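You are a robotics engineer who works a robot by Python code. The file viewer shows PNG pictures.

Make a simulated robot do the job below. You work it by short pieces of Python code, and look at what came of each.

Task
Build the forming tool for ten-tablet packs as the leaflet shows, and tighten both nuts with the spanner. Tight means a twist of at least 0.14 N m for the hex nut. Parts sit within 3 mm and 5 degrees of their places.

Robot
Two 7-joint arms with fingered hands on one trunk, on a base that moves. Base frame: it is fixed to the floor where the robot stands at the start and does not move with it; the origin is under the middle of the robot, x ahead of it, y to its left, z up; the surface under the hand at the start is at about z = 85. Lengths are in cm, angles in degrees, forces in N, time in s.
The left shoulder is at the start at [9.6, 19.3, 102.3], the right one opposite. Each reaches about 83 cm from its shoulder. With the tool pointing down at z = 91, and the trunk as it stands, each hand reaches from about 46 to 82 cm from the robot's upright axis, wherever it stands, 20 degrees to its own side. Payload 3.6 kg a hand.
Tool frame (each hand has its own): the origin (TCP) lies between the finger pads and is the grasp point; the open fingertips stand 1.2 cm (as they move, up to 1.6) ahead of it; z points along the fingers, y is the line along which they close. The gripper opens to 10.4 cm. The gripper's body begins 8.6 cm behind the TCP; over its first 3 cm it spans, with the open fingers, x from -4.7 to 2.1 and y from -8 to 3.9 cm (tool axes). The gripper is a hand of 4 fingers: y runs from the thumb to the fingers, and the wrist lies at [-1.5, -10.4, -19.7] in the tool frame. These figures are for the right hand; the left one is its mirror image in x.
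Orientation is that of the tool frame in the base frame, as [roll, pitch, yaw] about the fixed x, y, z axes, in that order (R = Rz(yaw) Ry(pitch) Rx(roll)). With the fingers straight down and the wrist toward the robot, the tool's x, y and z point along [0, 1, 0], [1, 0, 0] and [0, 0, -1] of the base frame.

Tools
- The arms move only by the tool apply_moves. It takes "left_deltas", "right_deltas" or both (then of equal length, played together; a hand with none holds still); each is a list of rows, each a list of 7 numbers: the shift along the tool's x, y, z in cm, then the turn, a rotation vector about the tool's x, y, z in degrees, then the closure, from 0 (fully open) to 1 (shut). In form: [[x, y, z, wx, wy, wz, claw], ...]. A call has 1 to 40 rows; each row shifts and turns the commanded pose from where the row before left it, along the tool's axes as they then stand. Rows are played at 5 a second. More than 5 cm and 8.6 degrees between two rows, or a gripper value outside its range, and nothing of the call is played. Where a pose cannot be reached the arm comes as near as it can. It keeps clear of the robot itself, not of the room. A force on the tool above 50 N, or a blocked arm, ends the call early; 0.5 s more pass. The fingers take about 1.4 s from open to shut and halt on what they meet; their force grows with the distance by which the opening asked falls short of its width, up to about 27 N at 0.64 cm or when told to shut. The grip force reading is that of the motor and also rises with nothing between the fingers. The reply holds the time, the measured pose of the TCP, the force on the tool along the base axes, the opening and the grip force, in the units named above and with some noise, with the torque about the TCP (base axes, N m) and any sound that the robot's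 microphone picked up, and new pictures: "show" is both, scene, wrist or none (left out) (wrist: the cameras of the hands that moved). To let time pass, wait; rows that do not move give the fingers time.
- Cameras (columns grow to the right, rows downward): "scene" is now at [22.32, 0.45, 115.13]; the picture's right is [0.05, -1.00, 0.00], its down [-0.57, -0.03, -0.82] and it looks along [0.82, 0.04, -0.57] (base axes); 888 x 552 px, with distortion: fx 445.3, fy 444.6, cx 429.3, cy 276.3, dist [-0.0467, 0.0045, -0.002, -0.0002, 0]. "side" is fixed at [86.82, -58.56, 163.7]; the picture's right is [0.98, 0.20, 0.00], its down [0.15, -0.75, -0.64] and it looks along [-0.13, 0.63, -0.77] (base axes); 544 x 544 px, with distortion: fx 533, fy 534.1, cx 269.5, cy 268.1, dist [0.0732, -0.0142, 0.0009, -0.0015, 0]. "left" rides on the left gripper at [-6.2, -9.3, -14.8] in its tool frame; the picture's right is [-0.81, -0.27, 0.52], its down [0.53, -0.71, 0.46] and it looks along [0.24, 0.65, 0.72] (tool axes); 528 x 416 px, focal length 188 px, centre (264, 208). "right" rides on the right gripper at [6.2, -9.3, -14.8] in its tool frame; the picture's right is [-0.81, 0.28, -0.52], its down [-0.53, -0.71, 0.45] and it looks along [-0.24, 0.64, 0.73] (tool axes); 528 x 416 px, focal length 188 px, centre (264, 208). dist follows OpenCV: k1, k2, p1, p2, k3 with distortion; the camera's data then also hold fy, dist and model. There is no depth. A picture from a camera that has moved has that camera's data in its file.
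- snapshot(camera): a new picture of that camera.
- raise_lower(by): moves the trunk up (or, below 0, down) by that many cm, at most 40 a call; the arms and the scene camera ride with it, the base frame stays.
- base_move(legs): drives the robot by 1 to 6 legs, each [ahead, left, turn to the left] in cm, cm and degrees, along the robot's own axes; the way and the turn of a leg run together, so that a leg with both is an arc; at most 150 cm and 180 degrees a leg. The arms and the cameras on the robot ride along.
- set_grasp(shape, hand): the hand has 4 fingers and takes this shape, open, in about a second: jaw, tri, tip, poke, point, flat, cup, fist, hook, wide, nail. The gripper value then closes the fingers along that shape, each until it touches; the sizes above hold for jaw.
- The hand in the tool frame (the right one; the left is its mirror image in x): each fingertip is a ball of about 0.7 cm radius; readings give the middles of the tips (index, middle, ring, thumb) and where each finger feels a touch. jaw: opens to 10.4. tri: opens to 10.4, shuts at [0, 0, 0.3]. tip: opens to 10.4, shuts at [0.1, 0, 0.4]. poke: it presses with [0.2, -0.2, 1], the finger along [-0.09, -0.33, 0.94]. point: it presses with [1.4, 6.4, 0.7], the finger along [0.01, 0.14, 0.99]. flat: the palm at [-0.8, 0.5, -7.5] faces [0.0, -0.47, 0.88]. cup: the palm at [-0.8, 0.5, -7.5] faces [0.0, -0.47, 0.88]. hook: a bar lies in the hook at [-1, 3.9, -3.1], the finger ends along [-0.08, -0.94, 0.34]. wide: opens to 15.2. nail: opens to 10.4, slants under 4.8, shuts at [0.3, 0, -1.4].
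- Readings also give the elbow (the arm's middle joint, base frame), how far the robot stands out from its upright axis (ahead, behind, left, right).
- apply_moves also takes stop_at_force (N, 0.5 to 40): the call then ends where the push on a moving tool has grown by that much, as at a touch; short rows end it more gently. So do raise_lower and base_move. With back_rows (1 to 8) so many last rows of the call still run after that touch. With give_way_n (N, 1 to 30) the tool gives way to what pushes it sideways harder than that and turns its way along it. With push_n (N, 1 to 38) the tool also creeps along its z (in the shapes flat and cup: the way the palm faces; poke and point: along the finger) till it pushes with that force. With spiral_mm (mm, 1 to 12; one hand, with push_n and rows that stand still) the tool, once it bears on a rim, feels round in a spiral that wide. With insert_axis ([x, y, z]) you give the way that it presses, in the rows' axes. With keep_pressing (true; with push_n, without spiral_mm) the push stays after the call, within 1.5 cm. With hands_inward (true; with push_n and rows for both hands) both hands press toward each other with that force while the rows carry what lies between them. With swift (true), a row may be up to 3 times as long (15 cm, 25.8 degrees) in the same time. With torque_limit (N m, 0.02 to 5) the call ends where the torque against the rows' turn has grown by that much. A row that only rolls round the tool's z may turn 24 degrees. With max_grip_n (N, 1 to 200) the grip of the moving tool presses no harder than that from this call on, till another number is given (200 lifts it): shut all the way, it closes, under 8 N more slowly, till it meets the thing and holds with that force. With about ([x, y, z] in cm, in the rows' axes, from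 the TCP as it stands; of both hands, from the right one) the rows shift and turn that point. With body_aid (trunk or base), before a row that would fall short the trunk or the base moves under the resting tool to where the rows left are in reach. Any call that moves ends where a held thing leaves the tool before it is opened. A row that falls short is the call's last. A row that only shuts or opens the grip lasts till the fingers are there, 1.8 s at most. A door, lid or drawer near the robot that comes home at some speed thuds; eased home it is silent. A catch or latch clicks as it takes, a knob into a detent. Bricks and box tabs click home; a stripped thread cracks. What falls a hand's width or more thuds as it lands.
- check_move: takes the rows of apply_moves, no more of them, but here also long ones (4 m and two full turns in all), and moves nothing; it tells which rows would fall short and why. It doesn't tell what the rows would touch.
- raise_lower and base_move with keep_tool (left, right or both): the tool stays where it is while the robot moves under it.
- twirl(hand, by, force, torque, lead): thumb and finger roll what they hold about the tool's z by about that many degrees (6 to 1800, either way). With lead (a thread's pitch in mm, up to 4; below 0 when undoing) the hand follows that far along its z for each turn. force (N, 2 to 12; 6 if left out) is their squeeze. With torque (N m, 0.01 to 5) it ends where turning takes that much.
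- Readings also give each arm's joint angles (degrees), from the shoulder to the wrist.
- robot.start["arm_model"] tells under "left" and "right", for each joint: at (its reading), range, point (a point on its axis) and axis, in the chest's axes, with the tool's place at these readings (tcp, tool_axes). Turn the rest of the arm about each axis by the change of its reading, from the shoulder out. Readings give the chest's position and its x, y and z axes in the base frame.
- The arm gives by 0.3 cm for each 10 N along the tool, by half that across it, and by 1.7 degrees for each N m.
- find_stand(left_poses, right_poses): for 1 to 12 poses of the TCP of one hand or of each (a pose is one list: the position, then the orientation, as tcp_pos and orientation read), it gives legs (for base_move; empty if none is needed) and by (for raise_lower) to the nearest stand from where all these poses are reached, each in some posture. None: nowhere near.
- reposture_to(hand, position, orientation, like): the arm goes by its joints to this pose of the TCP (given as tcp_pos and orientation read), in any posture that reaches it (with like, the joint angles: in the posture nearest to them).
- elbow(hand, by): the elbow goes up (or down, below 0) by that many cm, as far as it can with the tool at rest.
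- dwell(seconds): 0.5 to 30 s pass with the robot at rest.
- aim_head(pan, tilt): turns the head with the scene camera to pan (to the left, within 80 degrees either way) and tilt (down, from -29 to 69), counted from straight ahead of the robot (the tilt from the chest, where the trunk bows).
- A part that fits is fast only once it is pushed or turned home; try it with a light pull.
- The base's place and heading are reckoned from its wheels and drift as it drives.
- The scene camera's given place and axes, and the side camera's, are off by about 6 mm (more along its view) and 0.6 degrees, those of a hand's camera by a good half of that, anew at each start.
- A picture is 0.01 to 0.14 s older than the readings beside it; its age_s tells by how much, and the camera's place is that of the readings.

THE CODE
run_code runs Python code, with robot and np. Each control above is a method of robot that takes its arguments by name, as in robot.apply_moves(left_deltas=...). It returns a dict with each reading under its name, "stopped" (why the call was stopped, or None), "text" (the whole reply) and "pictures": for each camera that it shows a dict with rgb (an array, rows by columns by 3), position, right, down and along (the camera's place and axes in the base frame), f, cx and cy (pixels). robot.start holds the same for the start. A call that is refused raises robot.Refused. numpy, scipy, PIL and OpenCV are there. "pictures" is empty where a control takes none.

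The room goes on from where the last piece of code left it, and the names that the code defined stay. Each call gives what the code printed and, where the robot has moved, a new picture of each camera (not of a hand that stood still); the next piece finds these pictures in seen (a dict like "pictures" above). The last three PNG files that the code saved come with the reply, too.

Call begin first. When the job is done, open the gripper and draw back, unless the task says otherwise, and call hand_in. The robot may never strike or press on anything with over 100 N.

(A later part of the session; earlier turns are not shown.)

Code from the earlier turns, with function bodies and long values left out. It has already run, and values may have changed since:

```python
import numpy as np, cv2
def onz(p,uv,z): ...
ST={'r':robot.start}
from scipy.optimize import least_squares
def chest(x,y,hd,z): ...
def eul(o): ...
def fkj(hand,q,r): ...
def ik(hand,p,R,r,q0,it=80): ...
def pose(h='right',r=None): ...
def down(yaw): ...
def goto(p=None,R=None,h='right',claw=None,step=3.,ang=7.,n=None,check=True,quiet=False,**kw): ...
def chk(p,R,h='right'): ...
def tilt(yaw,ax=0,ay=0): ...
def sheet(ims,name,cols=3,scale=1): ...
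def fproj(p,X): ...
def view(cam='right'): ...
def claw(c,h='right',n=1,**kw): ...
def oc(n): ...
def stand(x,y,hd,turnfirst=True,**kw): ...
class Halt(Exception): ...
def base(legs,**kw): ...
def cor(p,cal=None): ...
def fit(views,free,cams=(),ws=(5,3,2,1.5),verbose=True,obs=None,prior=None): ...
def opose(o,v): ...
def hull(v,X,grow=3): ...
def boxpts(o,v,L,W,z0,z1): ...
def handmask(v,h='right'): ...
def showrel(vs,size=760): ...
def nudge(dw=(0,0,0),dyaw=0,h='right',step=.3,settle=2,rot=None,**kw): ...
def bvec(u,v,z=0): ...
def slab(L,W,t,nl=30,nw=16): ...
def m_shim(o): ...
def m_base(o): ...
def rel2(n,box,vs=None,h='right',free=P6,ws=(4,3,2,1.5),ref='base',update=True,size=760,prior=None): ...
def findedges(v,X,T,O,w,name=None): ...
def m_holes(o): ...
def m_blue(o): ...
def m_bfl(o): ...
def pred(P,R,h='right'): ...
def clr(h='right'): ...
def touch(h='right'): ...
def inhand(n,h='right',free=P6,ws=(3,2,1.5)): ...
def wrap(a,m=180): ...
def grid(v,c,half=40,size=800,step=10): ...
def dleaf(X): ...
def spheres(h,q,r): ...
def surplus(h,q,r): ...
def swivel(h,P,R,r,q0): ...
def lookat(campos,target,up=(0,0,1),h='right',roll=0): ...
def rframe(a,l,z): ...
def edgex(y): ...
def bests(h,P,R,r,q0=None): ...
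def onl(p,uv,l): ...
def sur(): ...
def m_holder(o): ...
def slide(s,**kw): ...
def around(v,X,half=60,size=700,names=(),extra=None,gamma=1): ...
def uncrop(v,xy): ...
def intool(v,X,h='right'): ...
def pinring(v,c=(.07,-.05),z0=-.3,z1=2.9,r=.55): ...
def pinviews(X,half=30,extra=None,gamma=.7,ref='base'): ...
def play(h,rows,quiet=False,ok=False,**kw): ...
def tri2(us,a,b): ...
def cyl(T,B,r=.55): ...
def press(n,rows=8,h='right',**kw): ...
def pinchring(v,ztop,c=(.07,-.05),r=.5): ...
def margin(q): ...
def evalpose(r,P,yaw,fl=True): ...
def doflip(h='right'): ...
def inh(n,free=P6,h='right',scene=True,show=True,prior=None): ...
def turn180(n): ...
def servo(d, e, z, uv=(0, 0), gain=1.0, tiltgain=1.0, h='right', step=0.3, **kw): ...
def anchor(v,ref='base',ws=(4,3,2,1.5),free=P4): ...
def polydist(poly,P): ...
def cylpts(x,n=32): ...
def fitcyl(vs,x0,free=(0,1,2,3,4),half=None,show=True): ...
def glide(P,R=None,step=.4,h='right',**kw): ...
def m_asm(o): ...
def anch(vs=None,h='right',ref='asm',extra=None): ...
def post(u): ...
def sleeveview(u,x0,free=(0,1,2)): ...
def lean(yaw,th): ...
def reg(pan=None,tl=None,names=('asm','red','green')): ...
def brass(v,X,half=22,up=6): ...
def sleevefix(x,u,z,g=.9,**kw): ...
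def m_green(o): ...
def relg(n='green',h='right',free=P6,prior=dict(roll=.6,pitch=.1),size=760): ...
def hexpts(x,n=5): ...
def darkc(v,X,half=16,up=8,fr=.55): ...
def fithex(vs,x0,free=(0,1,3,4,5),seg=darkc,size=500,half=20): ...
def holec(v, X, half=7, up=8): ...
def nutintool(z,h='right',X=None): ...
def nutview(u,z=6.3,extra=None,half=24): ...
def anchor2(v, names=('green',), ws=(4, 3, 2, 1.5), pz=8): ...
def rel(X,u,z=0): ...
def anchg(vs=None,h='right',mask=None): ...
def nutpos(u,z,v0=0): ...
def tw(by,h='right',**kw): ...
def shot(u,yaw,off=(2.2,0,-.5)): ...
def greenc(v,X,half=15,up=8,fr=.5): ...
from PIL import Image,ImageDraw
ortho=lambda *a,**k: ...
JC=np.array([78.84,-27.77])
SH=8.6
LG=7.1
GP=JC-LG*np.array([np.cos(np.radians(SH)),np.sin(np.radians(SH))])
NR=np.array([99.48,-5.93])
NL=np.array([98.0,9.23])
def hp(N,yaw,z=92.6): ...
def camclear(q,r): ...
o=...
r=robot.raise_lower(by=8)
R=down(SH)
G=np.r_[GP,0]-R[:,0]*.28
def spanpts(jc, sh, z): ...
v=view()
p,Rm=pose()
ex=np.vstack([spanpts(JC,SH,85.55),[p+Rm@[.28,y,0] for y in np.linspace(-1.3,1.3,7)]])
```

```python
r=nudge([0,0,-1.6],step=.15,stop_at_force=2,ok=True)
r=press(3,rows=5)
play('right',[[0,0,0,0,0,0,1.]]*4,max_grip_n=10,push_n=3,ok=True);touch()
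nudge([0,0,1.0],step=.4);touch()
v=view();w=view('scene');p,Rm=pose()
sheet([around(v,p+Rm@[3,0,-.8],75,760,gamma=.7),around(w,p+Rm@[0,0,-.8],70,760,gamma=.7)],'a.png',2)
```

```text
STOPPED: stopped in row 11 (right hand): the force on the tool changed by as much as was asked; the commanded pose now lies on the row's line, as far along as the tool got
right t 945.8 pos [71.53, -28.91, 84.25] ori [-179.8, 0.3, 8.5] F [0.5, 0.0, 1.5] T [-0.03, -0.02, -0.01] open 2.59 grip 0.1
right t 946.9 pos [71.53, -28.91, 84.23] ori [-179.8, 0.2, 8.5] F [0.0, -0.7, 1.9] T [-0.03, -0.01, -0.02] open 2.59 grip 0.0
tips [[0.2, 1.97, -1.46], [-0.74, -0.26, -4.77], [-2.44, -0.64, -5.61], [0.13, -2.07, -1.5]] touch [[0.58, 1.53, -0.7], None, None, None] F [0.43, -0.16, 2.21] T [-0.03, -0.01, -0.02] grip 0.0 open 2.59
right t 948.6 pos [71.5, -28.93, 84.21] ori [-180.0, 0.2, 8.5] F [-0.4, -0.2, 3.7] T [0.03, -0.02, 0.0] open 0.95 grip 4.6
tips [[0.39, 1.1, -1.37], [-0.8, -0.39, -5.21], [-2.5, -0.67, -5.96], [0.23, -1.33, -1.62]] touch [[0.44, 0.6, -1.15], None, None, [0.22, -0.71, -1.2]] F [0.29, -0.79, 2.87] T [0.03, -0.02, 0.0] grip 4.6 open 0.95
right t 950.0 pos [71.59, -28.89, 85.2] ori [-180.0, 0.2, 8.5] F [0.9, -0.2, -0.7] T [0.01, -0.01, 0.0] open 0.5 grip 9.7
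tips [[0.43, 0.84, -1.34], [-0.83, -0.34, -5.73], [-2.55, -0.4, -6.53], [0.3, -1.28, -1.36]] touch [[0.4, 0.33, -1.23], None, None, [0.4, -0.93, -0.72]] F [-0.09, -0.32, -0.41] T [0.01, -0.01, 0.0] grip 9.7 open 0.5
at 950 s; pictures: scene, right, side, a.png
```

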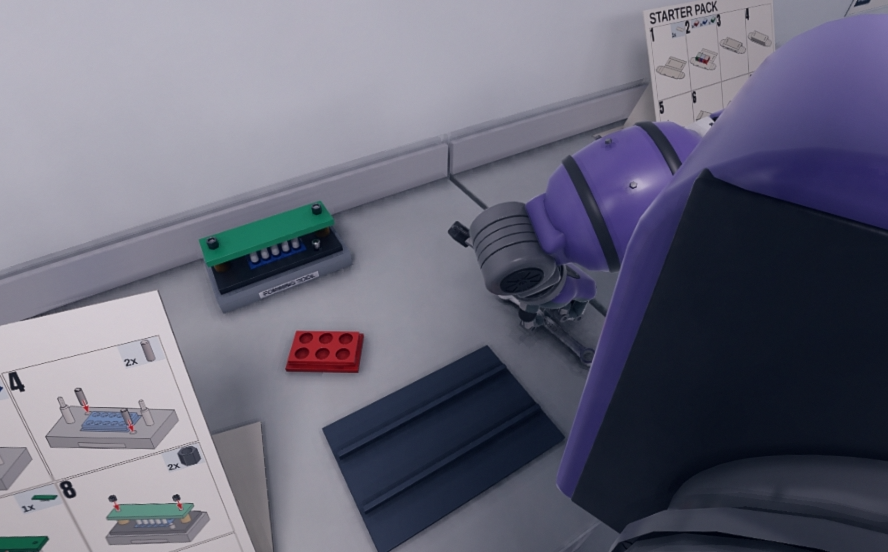

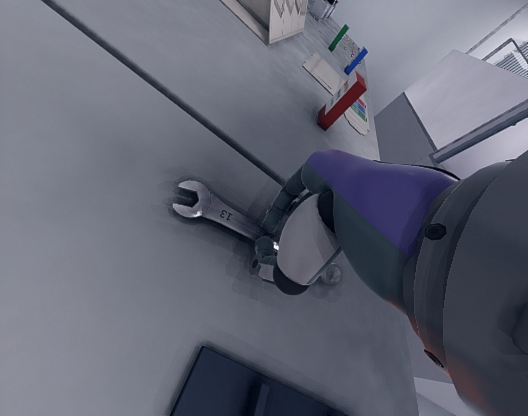

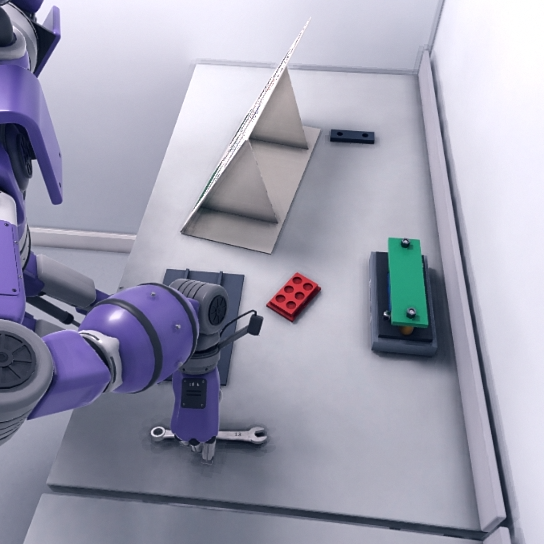

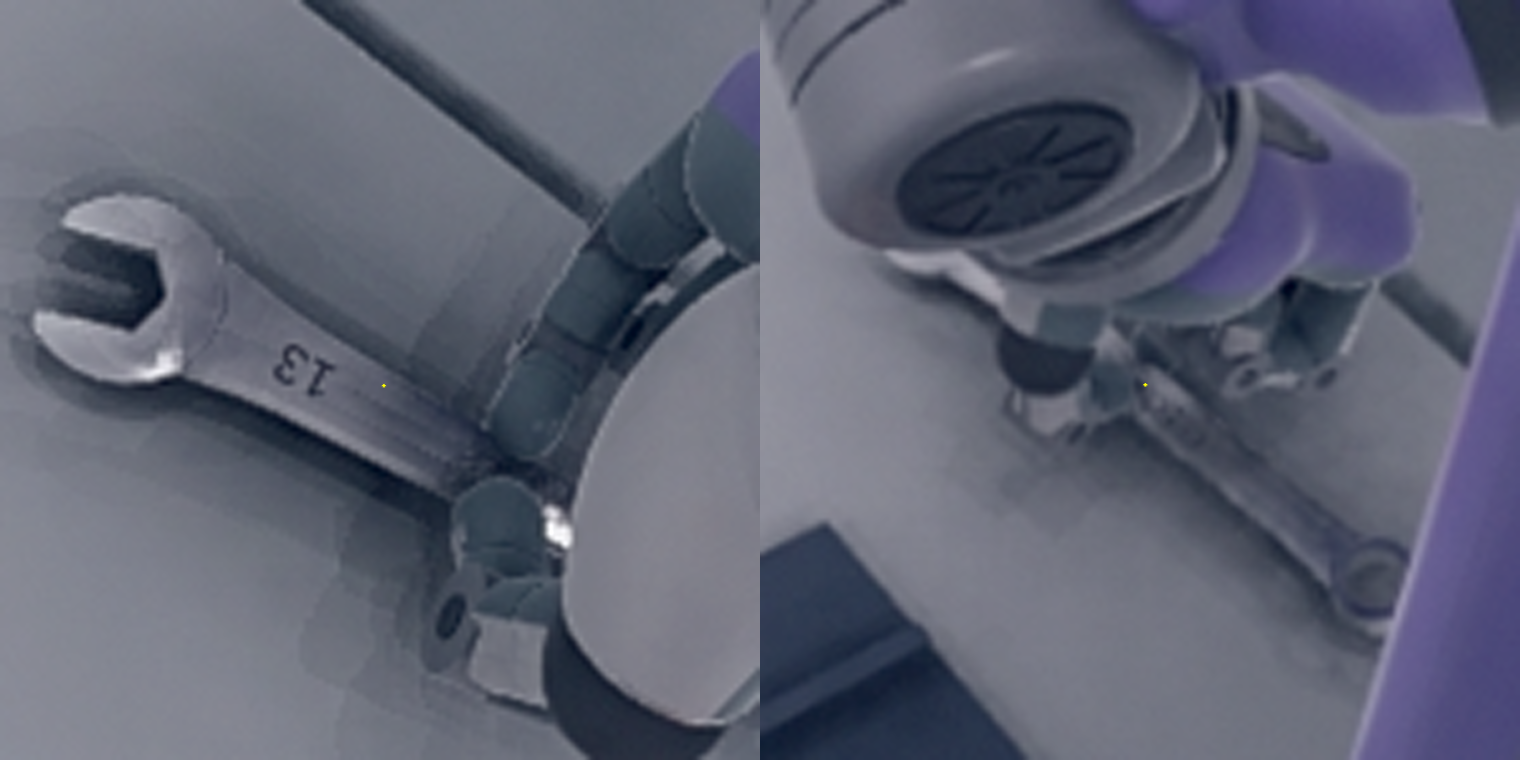

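```python
def jawK():
    b=np.radians(15);je=np.array([np.cos(b),np.sin(b),0]);jn=np.array([-je[1],je[0],0])
    return np.array([je*.97+jn*.655,-je*.378+jn*.655,-je*.756,-je*.378-jn*.655,je*1.0-jn*.655])
def spfit(v,px,x0,more=()):
    # pose (jaw centre on the top face, roll, pitch, yaw) from the five jaw corners; more: (view, model point, pixel)
    K=jawK()
    def res(x):
        Rr=eul(x[3:]);o=[(fproj(cor(v),K@Rr.T+x[:3])-px).ravel()]
        for w,m,q in more: o.append((fproj(cor(w),np.atleast_2d(Rr@m+x[:3]))-q).ravel())
        return np.concatenate(o)
    S=least_squares(res,x0);print('spanner',S.x,'rms',np.sqrt(np.mean(S.fun**2)).round(2));return S.x
px=np.array([uncrop(v,q) for q in [(35,313),(130,332),(165,297),(157,250),(65,222)]])
x=spfit(v,px,[78.84,-27.77,86.4,0,0,8.6],more=[(w,np.array([-14.9,0,.15]),uncrop(w,(1378-760,578)))])
print(Rm.T@(x[:3]-p))
sheet([ortho(v,x[:2]-[3,.4],x[2],yaw=SH,L=10,W=5,s=120,pts=spanpts(x[:2],x[5],x[2]))],'a.png',1)
```

```text
spanner [ 78.76 -26.79  86.   -25.13   0.52  13.2 ] rms 0.6
[ 7.39 -1.02 -0.83]
at 950 s; pictures: a.png
```

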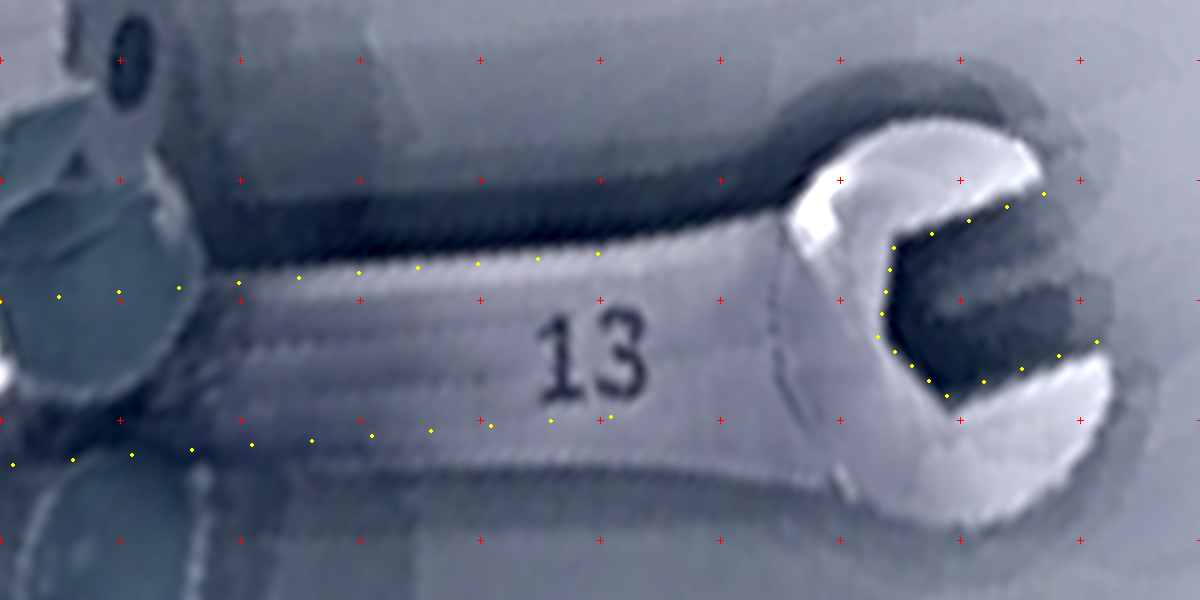

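```python
import inspect
v=view('right');s=view('scene');sd=view('side')
p,R=pose()
a=around(v,p+R@np.array([2,0,0]),half=110,size=800,extra=np.array([p]))
b=around(s,p+R@np.array([0,0,0]),half=110,size=800,extra=np.array([p]))
sheet([np.array(a),np.array(b)],'a.png',2)
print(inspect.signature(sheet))
```

```text
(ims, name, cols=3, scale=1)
at 950 s; pictures: a.png
```

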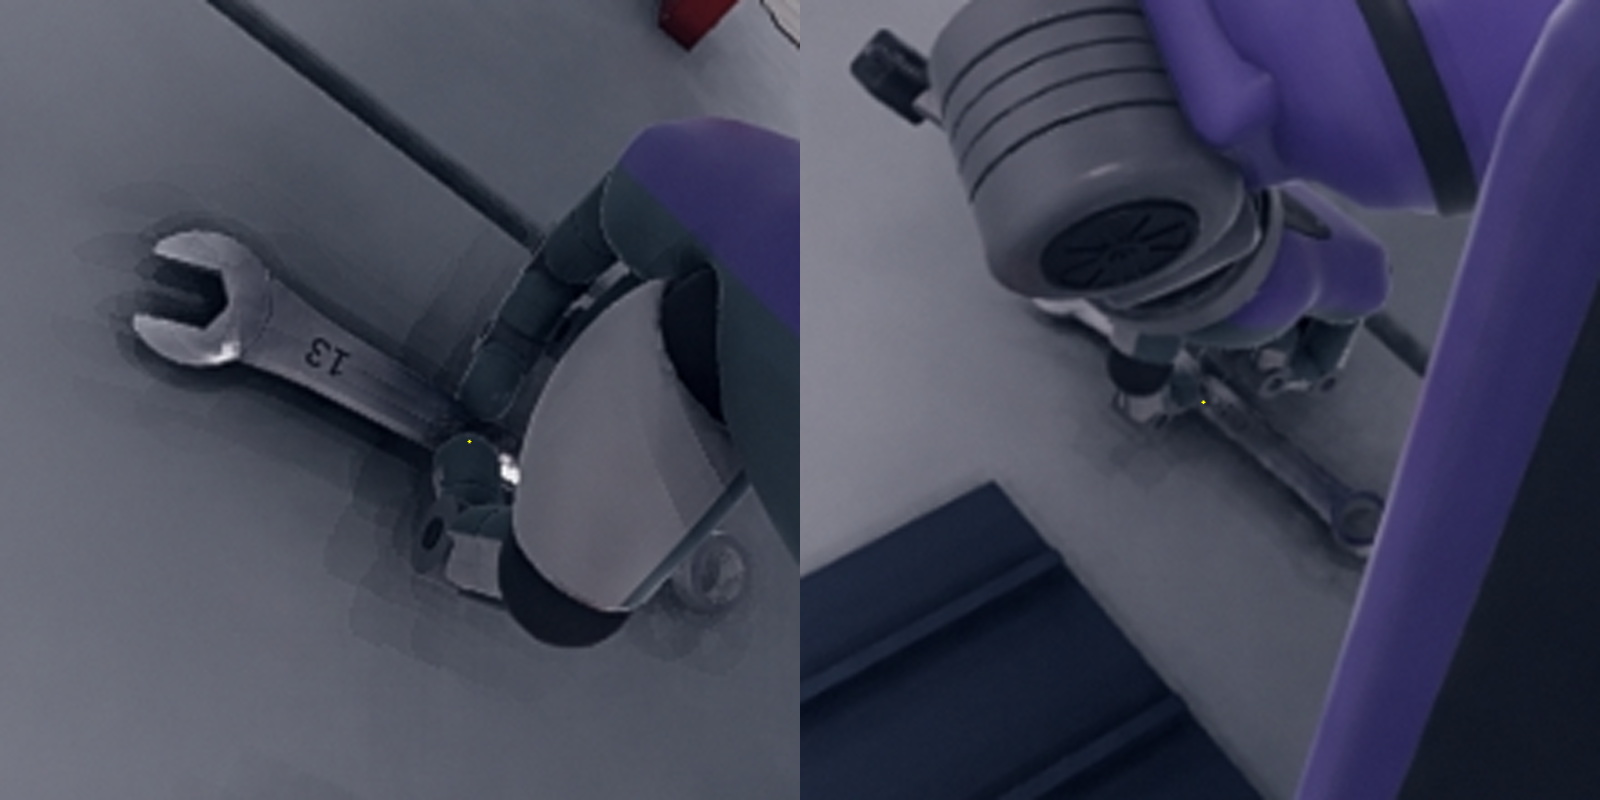

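```python
r=glide([71.68,-28.85,84.45],step=.12,stop_at_force=3,ok=True);touch()
v=view('right');p,R=pose()
a=around(v,p+R@np.array([2,0,0]),half=110,size=800,extra=np.array([p]))
a.save('a.png')
```

```text
STOPPED: stopped in row 6 (right hand): the force on the tool changed by as much as was asked; the commanded pose now lies on the row's line, as far along as the tool got
right t 951.7 pos [71.5, -28.94, 84.91] ori [-180.0, 0.2, 8.4] F [0.0, 0.1, 0.5] T [0.0, -0.03, -0.01] open 0.5 grip 10.1
tips [[0.43, 0.84, -1.34], [-0.85, -0.19, -5.9], [-2.52, -0.48, -6.66], [0.3, -1.28, -1.36]] touch [[0.44, 0.41, -1.18], None, None, [0.22, -0.84, -0.7]] F None T [0.0, -0.03, -0.01] grip 10.1 open 0.5
Traceback (most recent call last):
  File "code179", line 4, in <module>
    a.save('a.png')
    ^^^^^^
AttributeError: 'numpy.ndarray' object has no attribute 'save'. Did you mean: 'ravel'?
at 952 s; pictures: scene, right, side
```

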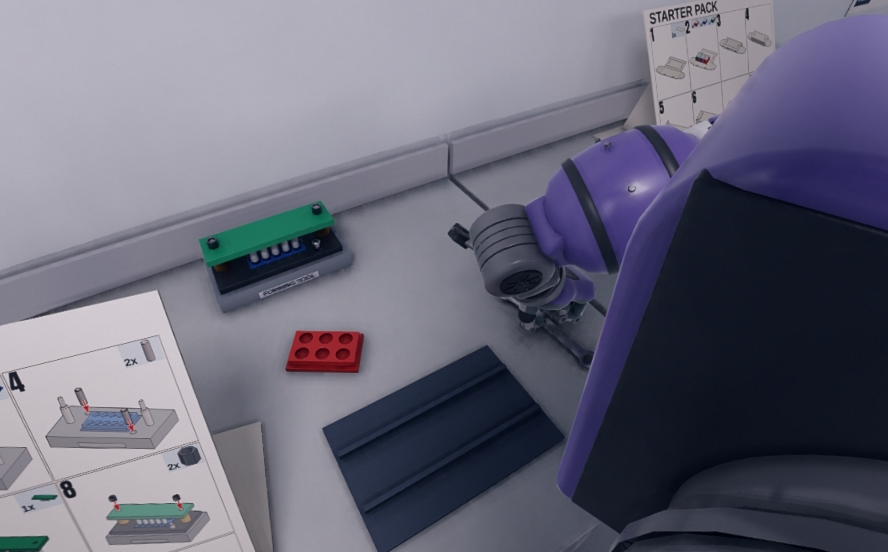

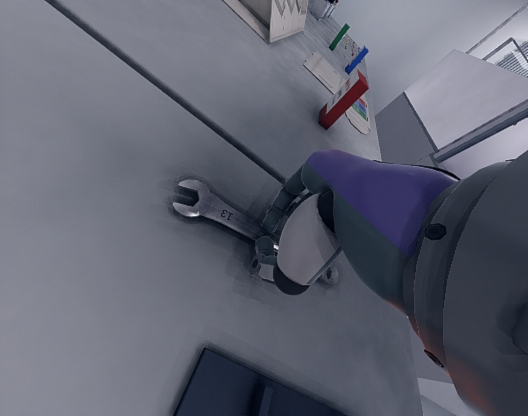

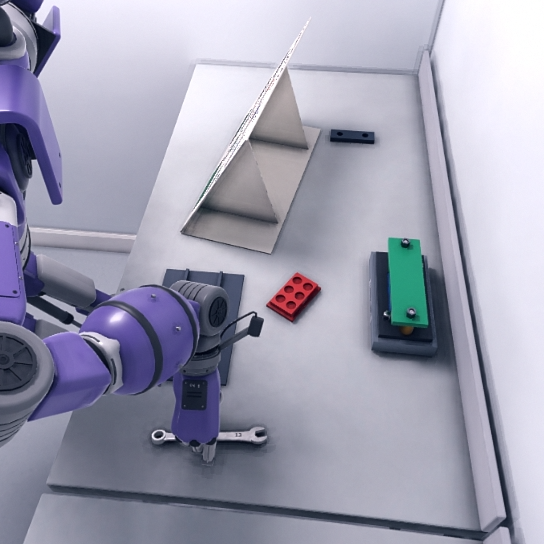

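```python
claw(.86,n=1);touch()
claw(.75,n=2);touch()
nudge((0,0,1.5),step=.5)
v=view('right');p,R=pose()
a=around(v,np.array([75,-28.3,85.3]),half=90,size=900,extra=spanpts(np.array(JC),SH,85.45))
Image.fromarray(a).save('a.png')
```

```text
right t 953.0 pos [71.5, -28.93, 84.89] ori [-180.0, 0.2, 8.5] F [-0.3, 0.2, 0.9] T [0.03, 0.0, -0.01] open 1.52 grip 0.1
tips [[0.37, 1.49, -1.4], [-0.85, -0.38, -4.87], [-2.51, -0.67, -5.74], [0.29, -1.63, -1.52]] touch None F [-0.26, -0.1, 0.23] T [0.03, 0.0, -0.01] grip 0.1 open 1.52
right t 953.7 pos [71.5, -28.94, 84.89] ori [-180.0, 0.2, 8.5] F [-0.3, 0.2, 0.4] T [0.0, 0.0, 0.01] open 2.63 grip 0.1
tips [[0.1, 2.09, -1.35], [-0.89, -0.36, -4.72], [-2.55, -0.69, -5.47], [0.31, -2.12, -1.49]] touch None F [-0.28, 0.41, 0.03] T [0.0, 0.0, 0.01] grip 0.1 open 2.63
right t 954.8 pos [71.66, -28.96, 86.36] ori [-180.0, 0.2, 8.5] F [-0.4, 0.0, 0.2] T [-0.04, -0.01, -0.01] open 2.63 grip 0.1
at 955 s; pictures: scene, right, side, a.png
```

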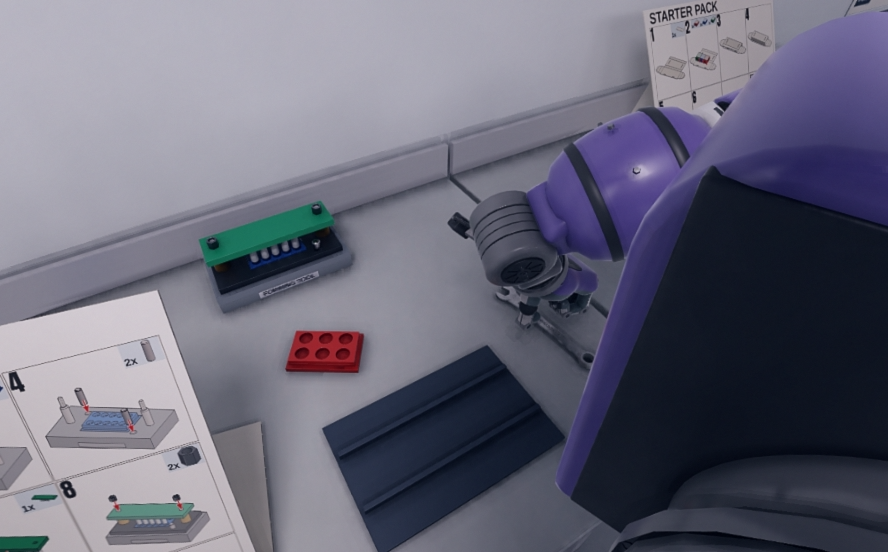

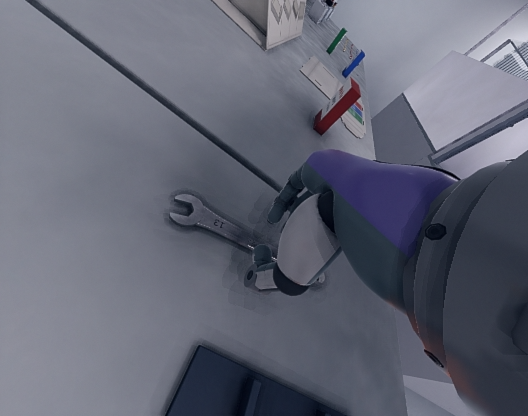

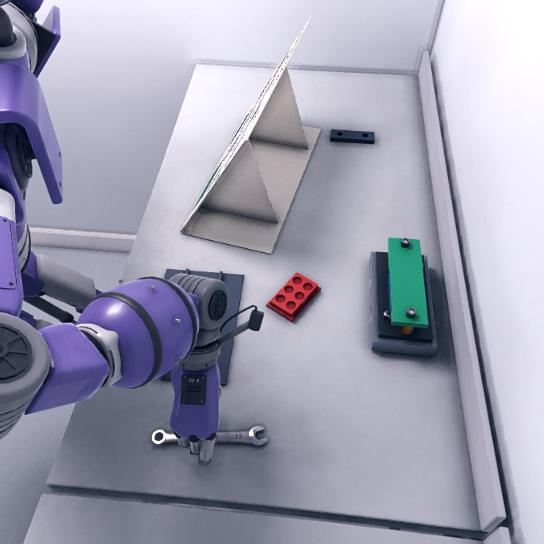

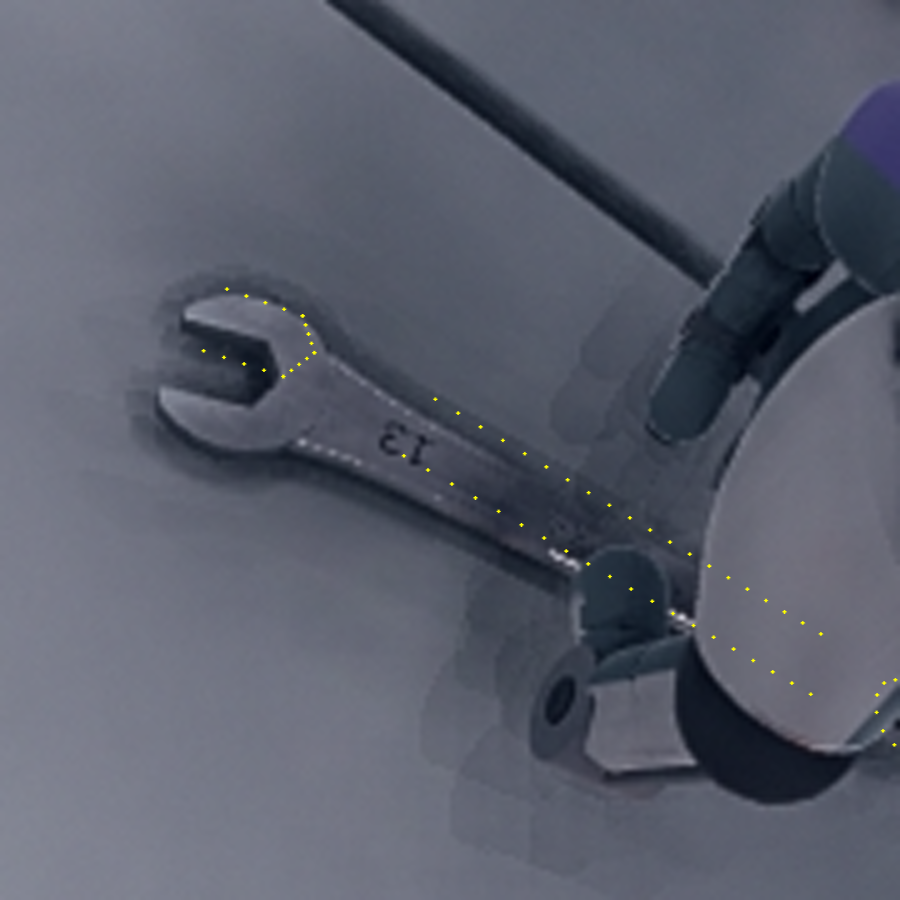

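```python
px=uncrop(v,np.array([[161,388],[251,405],[274,371],[264,338],[183,315]],float))
print(onz(cor(v),px,85.45) if True else None)
x=spfit(v,px,[78.8,-27,85.45,0,0,12])
Q=onz(cor(v),uncrop(v,np.array([[400,395],[520,465],[380,470],[550,552]],float)),85.4);print(Q)
o=ortho(v,(75,-28),85.45,0,14,8,80)
Image.fromarray(o).save('a.png')
```

```text
Traceback (most recent call last):
  File "code181", line 2, in <module>
    print(onz(cor(v),px,85.45) if True else None)
          ~~~^^^^^^^^^^^^^^^^^
  File "code3", line 13, in onz
    o,d=ray(p,uv); return o+d*(z-o[2])/d[2]
        ~~~^^^^^^
  File "code3", line 10, in ray
    n=cv2.undistortPoints(np.array([[uv]],float),K(p),Dist(p))[0,0]
      ~~~~~~~~~~~~~~~~~~~^^^^^^^^^^^^^^^^^^^^^^^^^^^^^^^^^^^^^
cv2.error: OpenCV(4.12.0) /io/opencv/modules/core/src/matrix_transform.cpp:181: error: (-215:Assertion failed) _src.dims() <= 2 && esz <= 32 in function 'transpose'
at 955 s; pictures: none, as the robot has not moved
```

```python
print(np.array([onz(cor(v),q,85.45) for q in px]))
x=spfit(v,px,[78.8,-27,85.45,0,0,12])
print(np.array([onz(cor(v),q,85.4) for q in uncrop(v,np.array([[400,395],[520,465],[380,470],[550,552]],float))]))
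o=ortho(v,(75,-28),85.45,0,14,8,80)
Image.fromarray(o).save('a.png')
```

```text
[[ 79.27 -25.62  85.45]
 [ 78.43 -26.37  85.45]]
Traceback (most recent call last):
  File "code182", line 2, in <module>
    x=spfit(v,px,[78.8,-27,85.45,0,0,12])
  File "code176", line 11, in spfit
    S=least_squares(res,x0);print('spanner',S.x,'rms',np.sqrt(np.mean(S.fun**2)).round(2));return S.x
  File "code176", line 8, in res
    Rr=eul(x[3:]);o=[(fproj(cor(v),K@Rr.T+x[:3])-px).ravel()]
                      ~~~~~~~~~~~~~~~~~~~~~~~~~~^~~
ValueError: operands could not be broadcast together with shapes (5,2) (2,2)
at 955 s; pictures: none, as the robot has not moved
```

```python
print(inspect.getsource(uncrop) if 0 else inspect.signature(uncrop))
def unc(v,P):
    x0,y0,k=v['crop'];P=np.array(P,float);return np.array([uncrop(v,q) for q in P])
px=unc(v,[[161,388],[251,405],[274,371],[264,338],[183,315]])
print(np.array([onz(cor(v),q,85.45) for q in px]))
x=spfit(v,px,[78.8,-27,85.45,0,0,12])
print(np.array([onz(cor(v),q,85.4) for q in unc(v,[[400,395],[520,465],[380,470],[550,552]])]))
o=ortho(v,(75,-28),85.45,0,14,8,80)
Image.fromarray(o).save('a.png')
```

```text
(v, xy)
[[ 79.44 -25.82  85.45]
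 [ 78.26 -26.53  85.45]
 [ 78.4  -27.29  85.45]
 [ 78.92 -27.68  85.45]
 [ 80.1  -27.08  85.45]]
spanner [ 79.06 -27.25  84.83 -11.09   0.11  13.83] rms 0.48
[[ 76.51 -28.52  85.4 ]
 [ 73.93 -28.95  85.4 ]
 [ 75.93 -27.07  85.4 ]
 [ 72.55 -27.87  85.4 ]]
at 955 s; pictures: a.png
```

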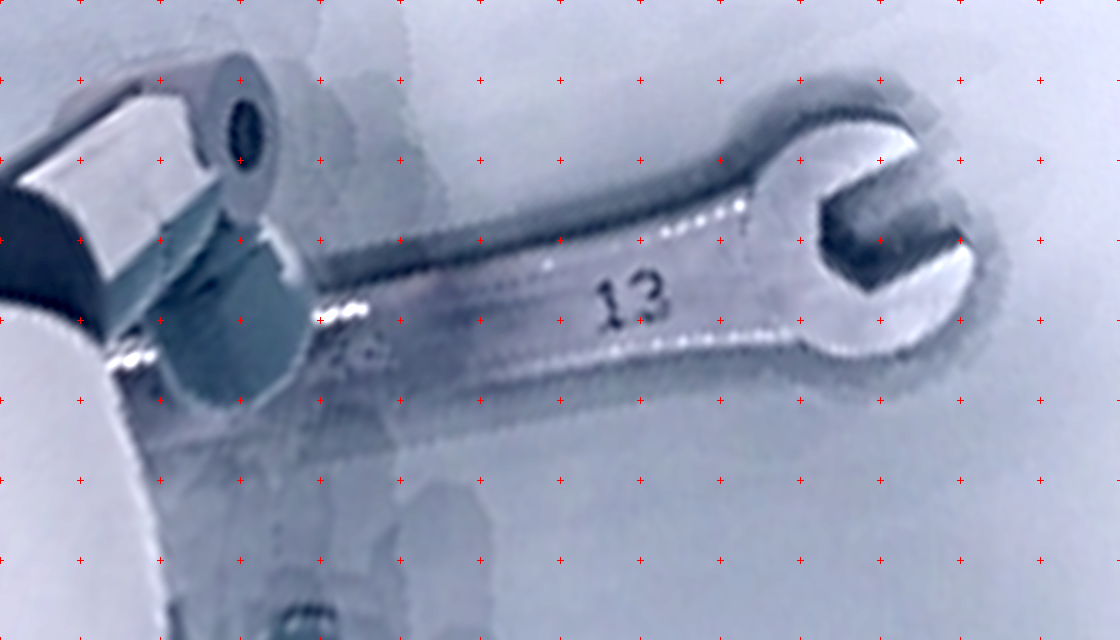

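```python
JC2=np.array([79.05,-26.9]);SH2=13.
e=np.array([np.cos(np.radians(SH2)),np.sin(np.radians(SH2))])
G=JC2-7.1*e
Rg=tilt(SH2,-4,0)
P=np.r_[G,85.6]-Rg@np.array([.25,0,-1.0])
print(G,P)
glide(np.r_[P[:2],86.2],Rg,step=.4)
glide(np.r_[P[:2],84.75],Rg,step=.3,stop_at_force=3,ok=True);touch()
v=view('right')
a=around(v,np.r_[G,85.3],half=50,size=800,extra=spanpts(JC2,SH2,85.45))
s=view('scene');b=around(s,np.r_[G,85.3],half=50,size=800,extra=spanpts(JC2,SH2,85.45),gamma=.7)
sheet([a,b],'a.png',2)
```

```text
[ 72.13 -28.5 ] [ 71.9  -28.62  84.6 ]
right t 956.1 pos [71.84, -28.52, 86.28] ori [175.9, -0.2, 12.9] F [0.5, -0.1, -0.4] T [0.01, 0.01, -0.01] open 2.63 grip 0.0
right t 957.9 pos [71.91, -28.68, 84.66] ori [176.2, 0.3, 12.9] F [-0.3, 0.5, 0.8] T [0.01, -0.01, 0.02] open 2.63 grip 0.0
tips [[0.1, 2.09, -1.35], [-0.89, -0.36, -4.72], [-2.55, -0.69, -5.47], [0.31, -2.12, -1.49]] touch None F [0.08, -0.4, -0.13] T [0.01, -0.01, 0.02] grip 0.0 open 2.63
at 958 s; pictures: scene, right, side, a.png
```

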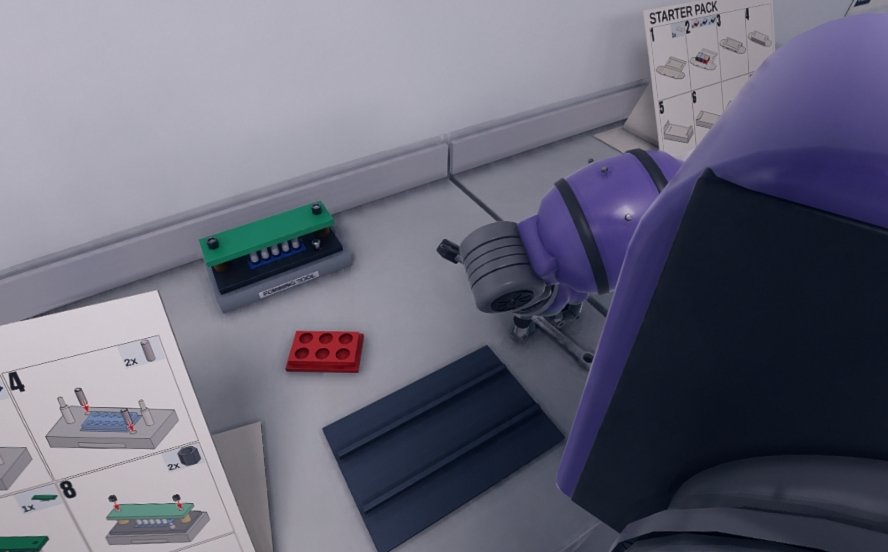

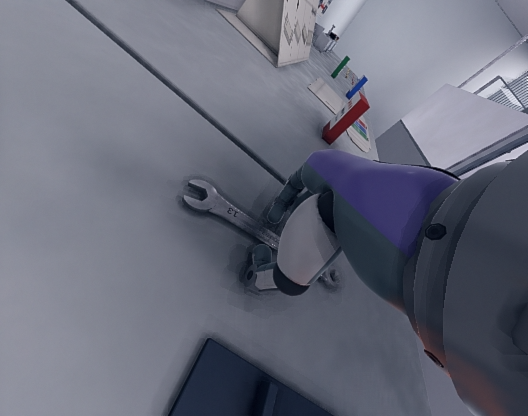

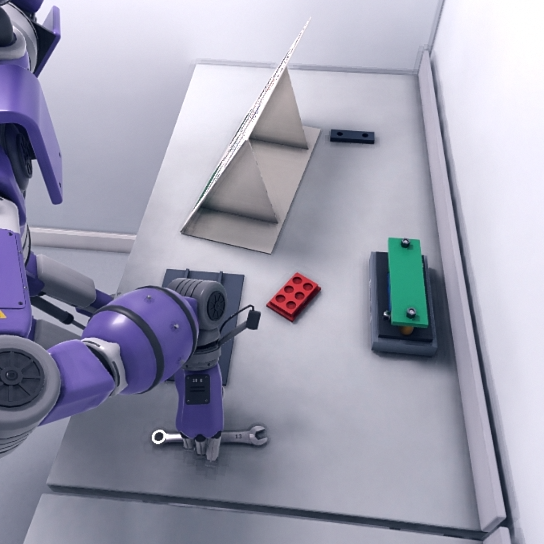

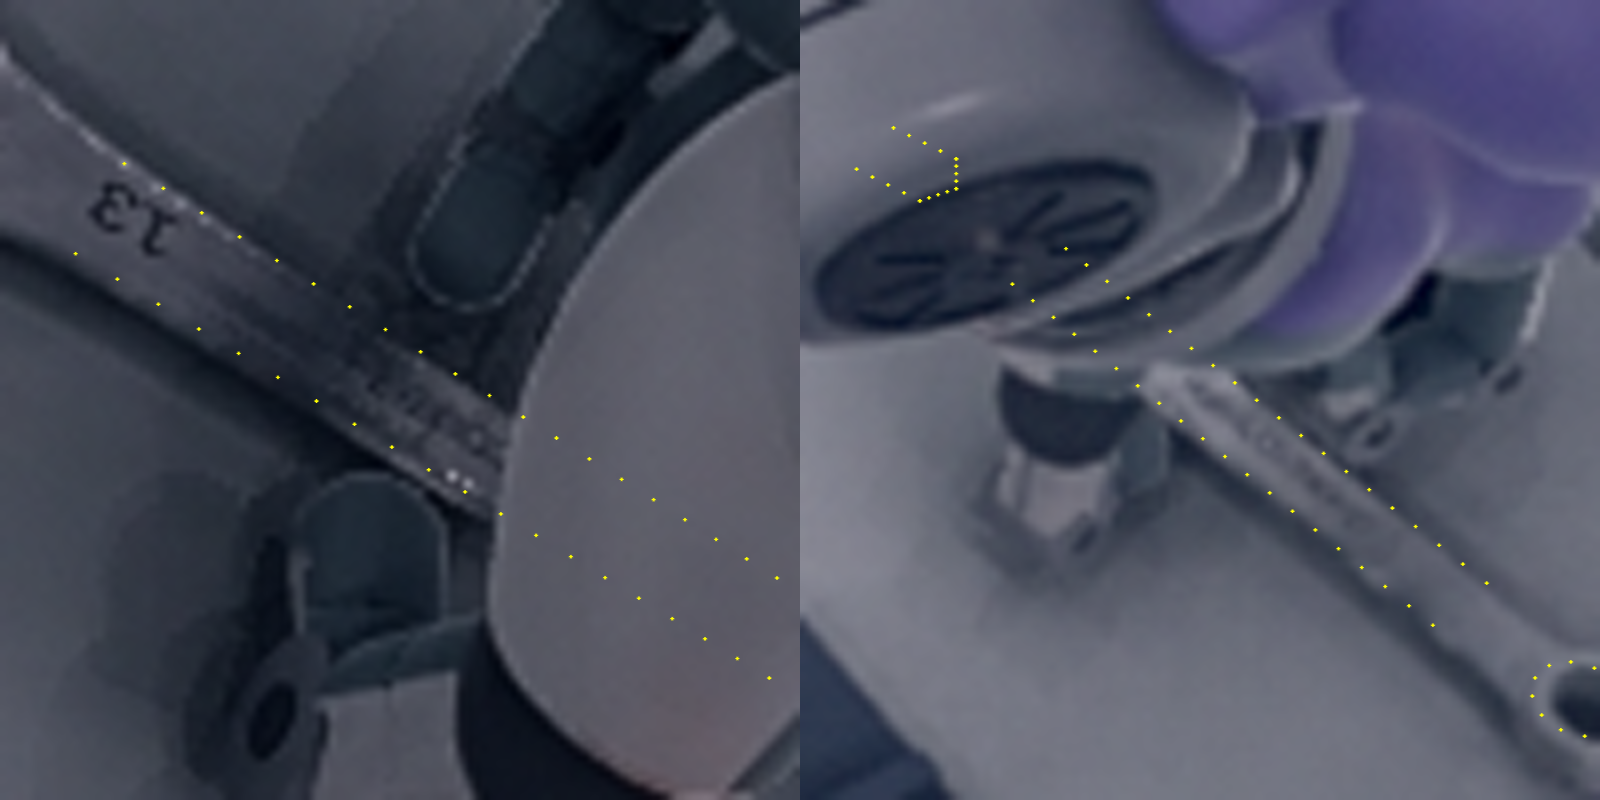

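```python
nudge((-0.03,.12,0),step=.2,settle=1)
press(3,rows=8)
print(pose()[0])
```

```text
right t 958.4 pos [71.91, -28.68, 84.67] ori [176.2, 0.3, 12.9] F [0.0, 0.5, 0.5] T [-0.01, 0.01, 0.01] open 2.63 grip 0.1
right t 960.2 pos [71.92, -28.47, 84.39] ori [176.3, 0.2, 12.9] F [0.7, 0.3, 3.1] T [0.05, 0.03, -0.01] open 2.67 grip 0.0
tips [[0.1, 2.09, -1.35], [-0.89, -0.36, -4.72], [-2.55, -0.69, -5.47], [0.23, -2.09, -1.49]] touch [None, None, None, [-0.08, -2.27, -0.84]] F [0.54, 0.58, 2.06] T [0.05, 0.03, -0.01] grip 0.0 open 2.67
[ 71.92 -28.47  84.39]
at 960 s; pictures: scene, side
```

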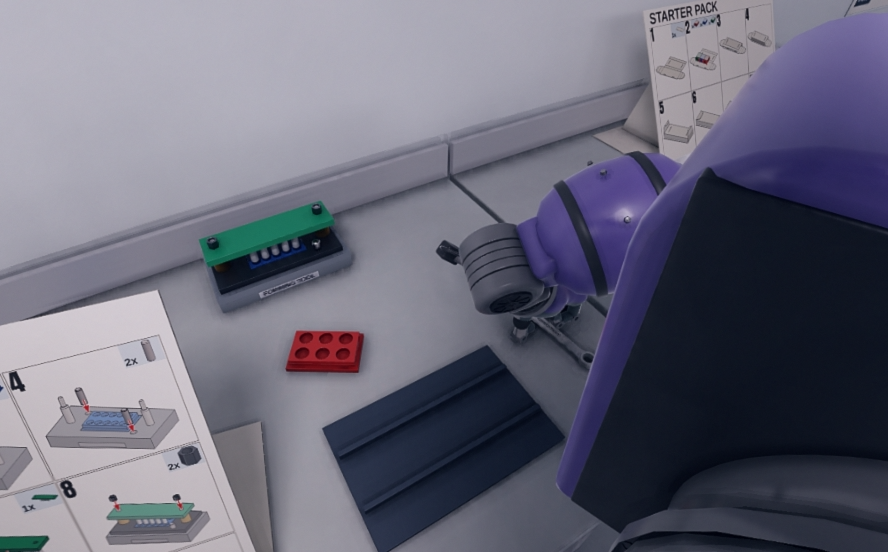

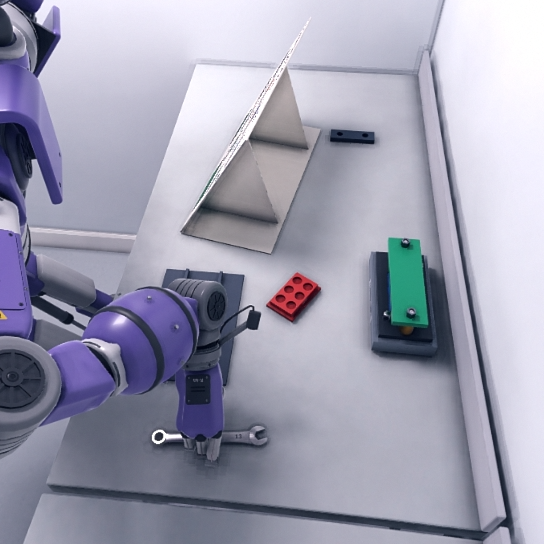

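```python
p,R=pose()
glide(p+[0,0,.1],tilt(SH2,-2.3,0),step=.2)
press(4,rows=8)
print(pose()[0],ST['r']['right_orientation'])
```

```text
right t 961.0 pos [71.95, -28.62, 84.4] ori [177.4, 0.0, 13.3] F [-0.1, -0.1, 0.7] T [-0.03, 0.01, 0.01] open 2.63 grip 0.1
right t 962.8 pos [71.98, -28.53, 84.41] ori [177.5, -0.1, 13.5] F [-0.9, 0.3, 6.2] T [0.1, 0.07, 0.01] open 2.67 grip 0.0
tips [[0.1, 2.09, -1.35], [-0.89, -0.36, -4.72], [-2.55, -0.69, -5.47], [0.23, -2.09, -1.49]] touch [None, None, None, [-0.08, -2.16, -0.67]] F [-0.48, 0.41, 3.88] T [0.1, 0.07, 0.01] grip 0.0 open 2.67
[ 71.98 -28.53  84.41] [177.5, -0.1, 13.5]
at 963 s; pictures: scene, side
```

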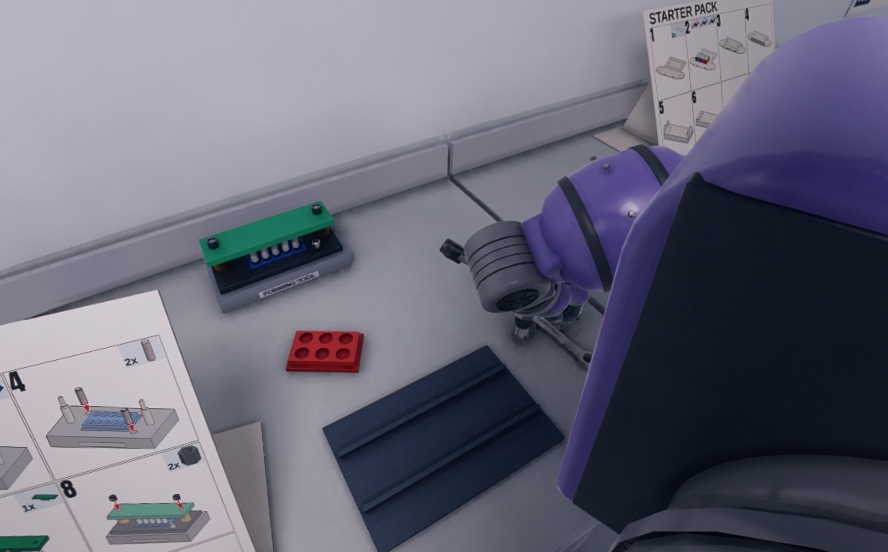

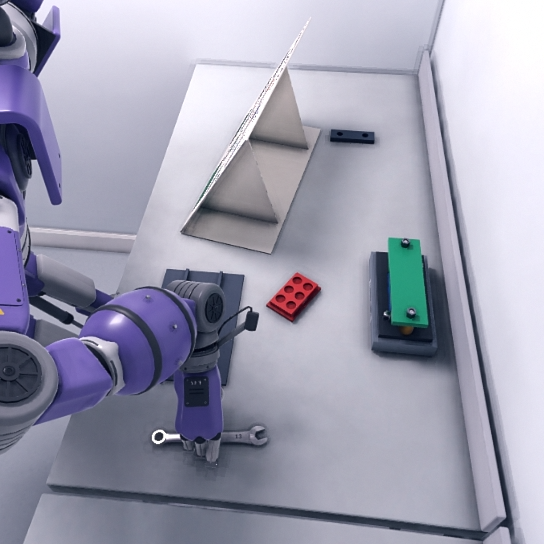

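```python
p,R=pose()
glide(p+[0,0,.1],tilt(SH2,-0.9,0),step=.2)
press(4,rows=8)
print(pose()[0],ST['r']['right_orientation'])
```

```text
right t 963.5 pos [72.0, -28.49, 84.42] ori [179.0, 0.1, 12.9] F [-0.6, -1.0, 2.6] T [0.05, 0.01, 0.04] open 2.64 grip 0.0
right t 965.4 pos [71.89, -28.52, 84.31] ori [179.0, 0.0, 12.9] F [0.2, 1.6, 5.1] T [0.1, 0.04, -0.01] open 2.65 grip 0.1
tips [[0.1, 2.09, -1.35], [-0.89, -0.36, -4.72], [-2.55, -0.69, -5.47], [0.23, -2.09, -1.49]] touch [[0.55, 1.68, -0.7], None, None, [0.0, -2.18, -0.7]] F [-0.2, 0.2, 3.57] T [0.1, 0.04, -0.01] grip 0.1 open 2.65
[ 71.89 -28.52  84.31] [179.0, 0.0, 12.9]
at 965 s; pictures: scene, side
```

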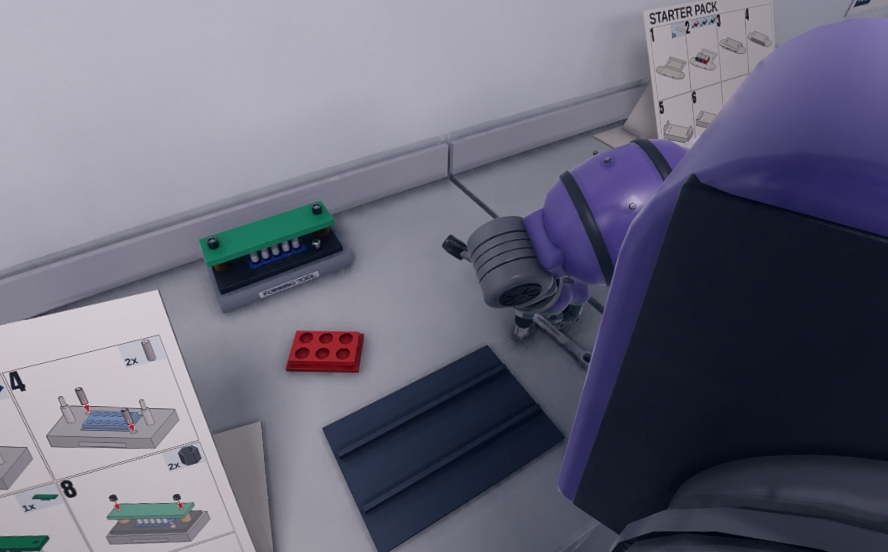

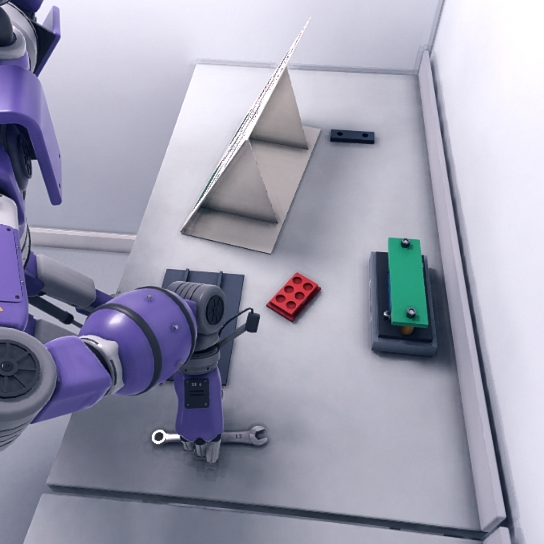

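```python
r=play('right',[[0,0,0,0,0,0,1]]*8,push_n=3,max_grip_n=5,ok=True);touch()
v=view('right');p,R=pose()
a=around(v,p+R@np.array([4,0,-.7]),half=75,size=900,extra=np.array([p]))
Image.fromarray(a).save('a.png')
```

```text
right t 967.4 pos [71.9, -28.54, 84.29] ori [178.9, 0.1, 12.9] F [-1.0, -0.2, 2.3] T [-0.01, -0.02, -0.02] open 0.94 grip 5.3
tips [[0.33, 1.14, -1.43], [-0.9, -0.41, -5.35], [-2.58, -0.69, -6.17], [0.23, -1.2, -1.58]] touch [[0.4, 0.65, -1.23], None, None, [0.17, -0.79, -1.13]] F [0.03, 0.02, 2.92] T [-0.01, -0.02, -0.02] grip 5.3 open 0.94
at 967 s; pictures: scene, right, side, a.png
```

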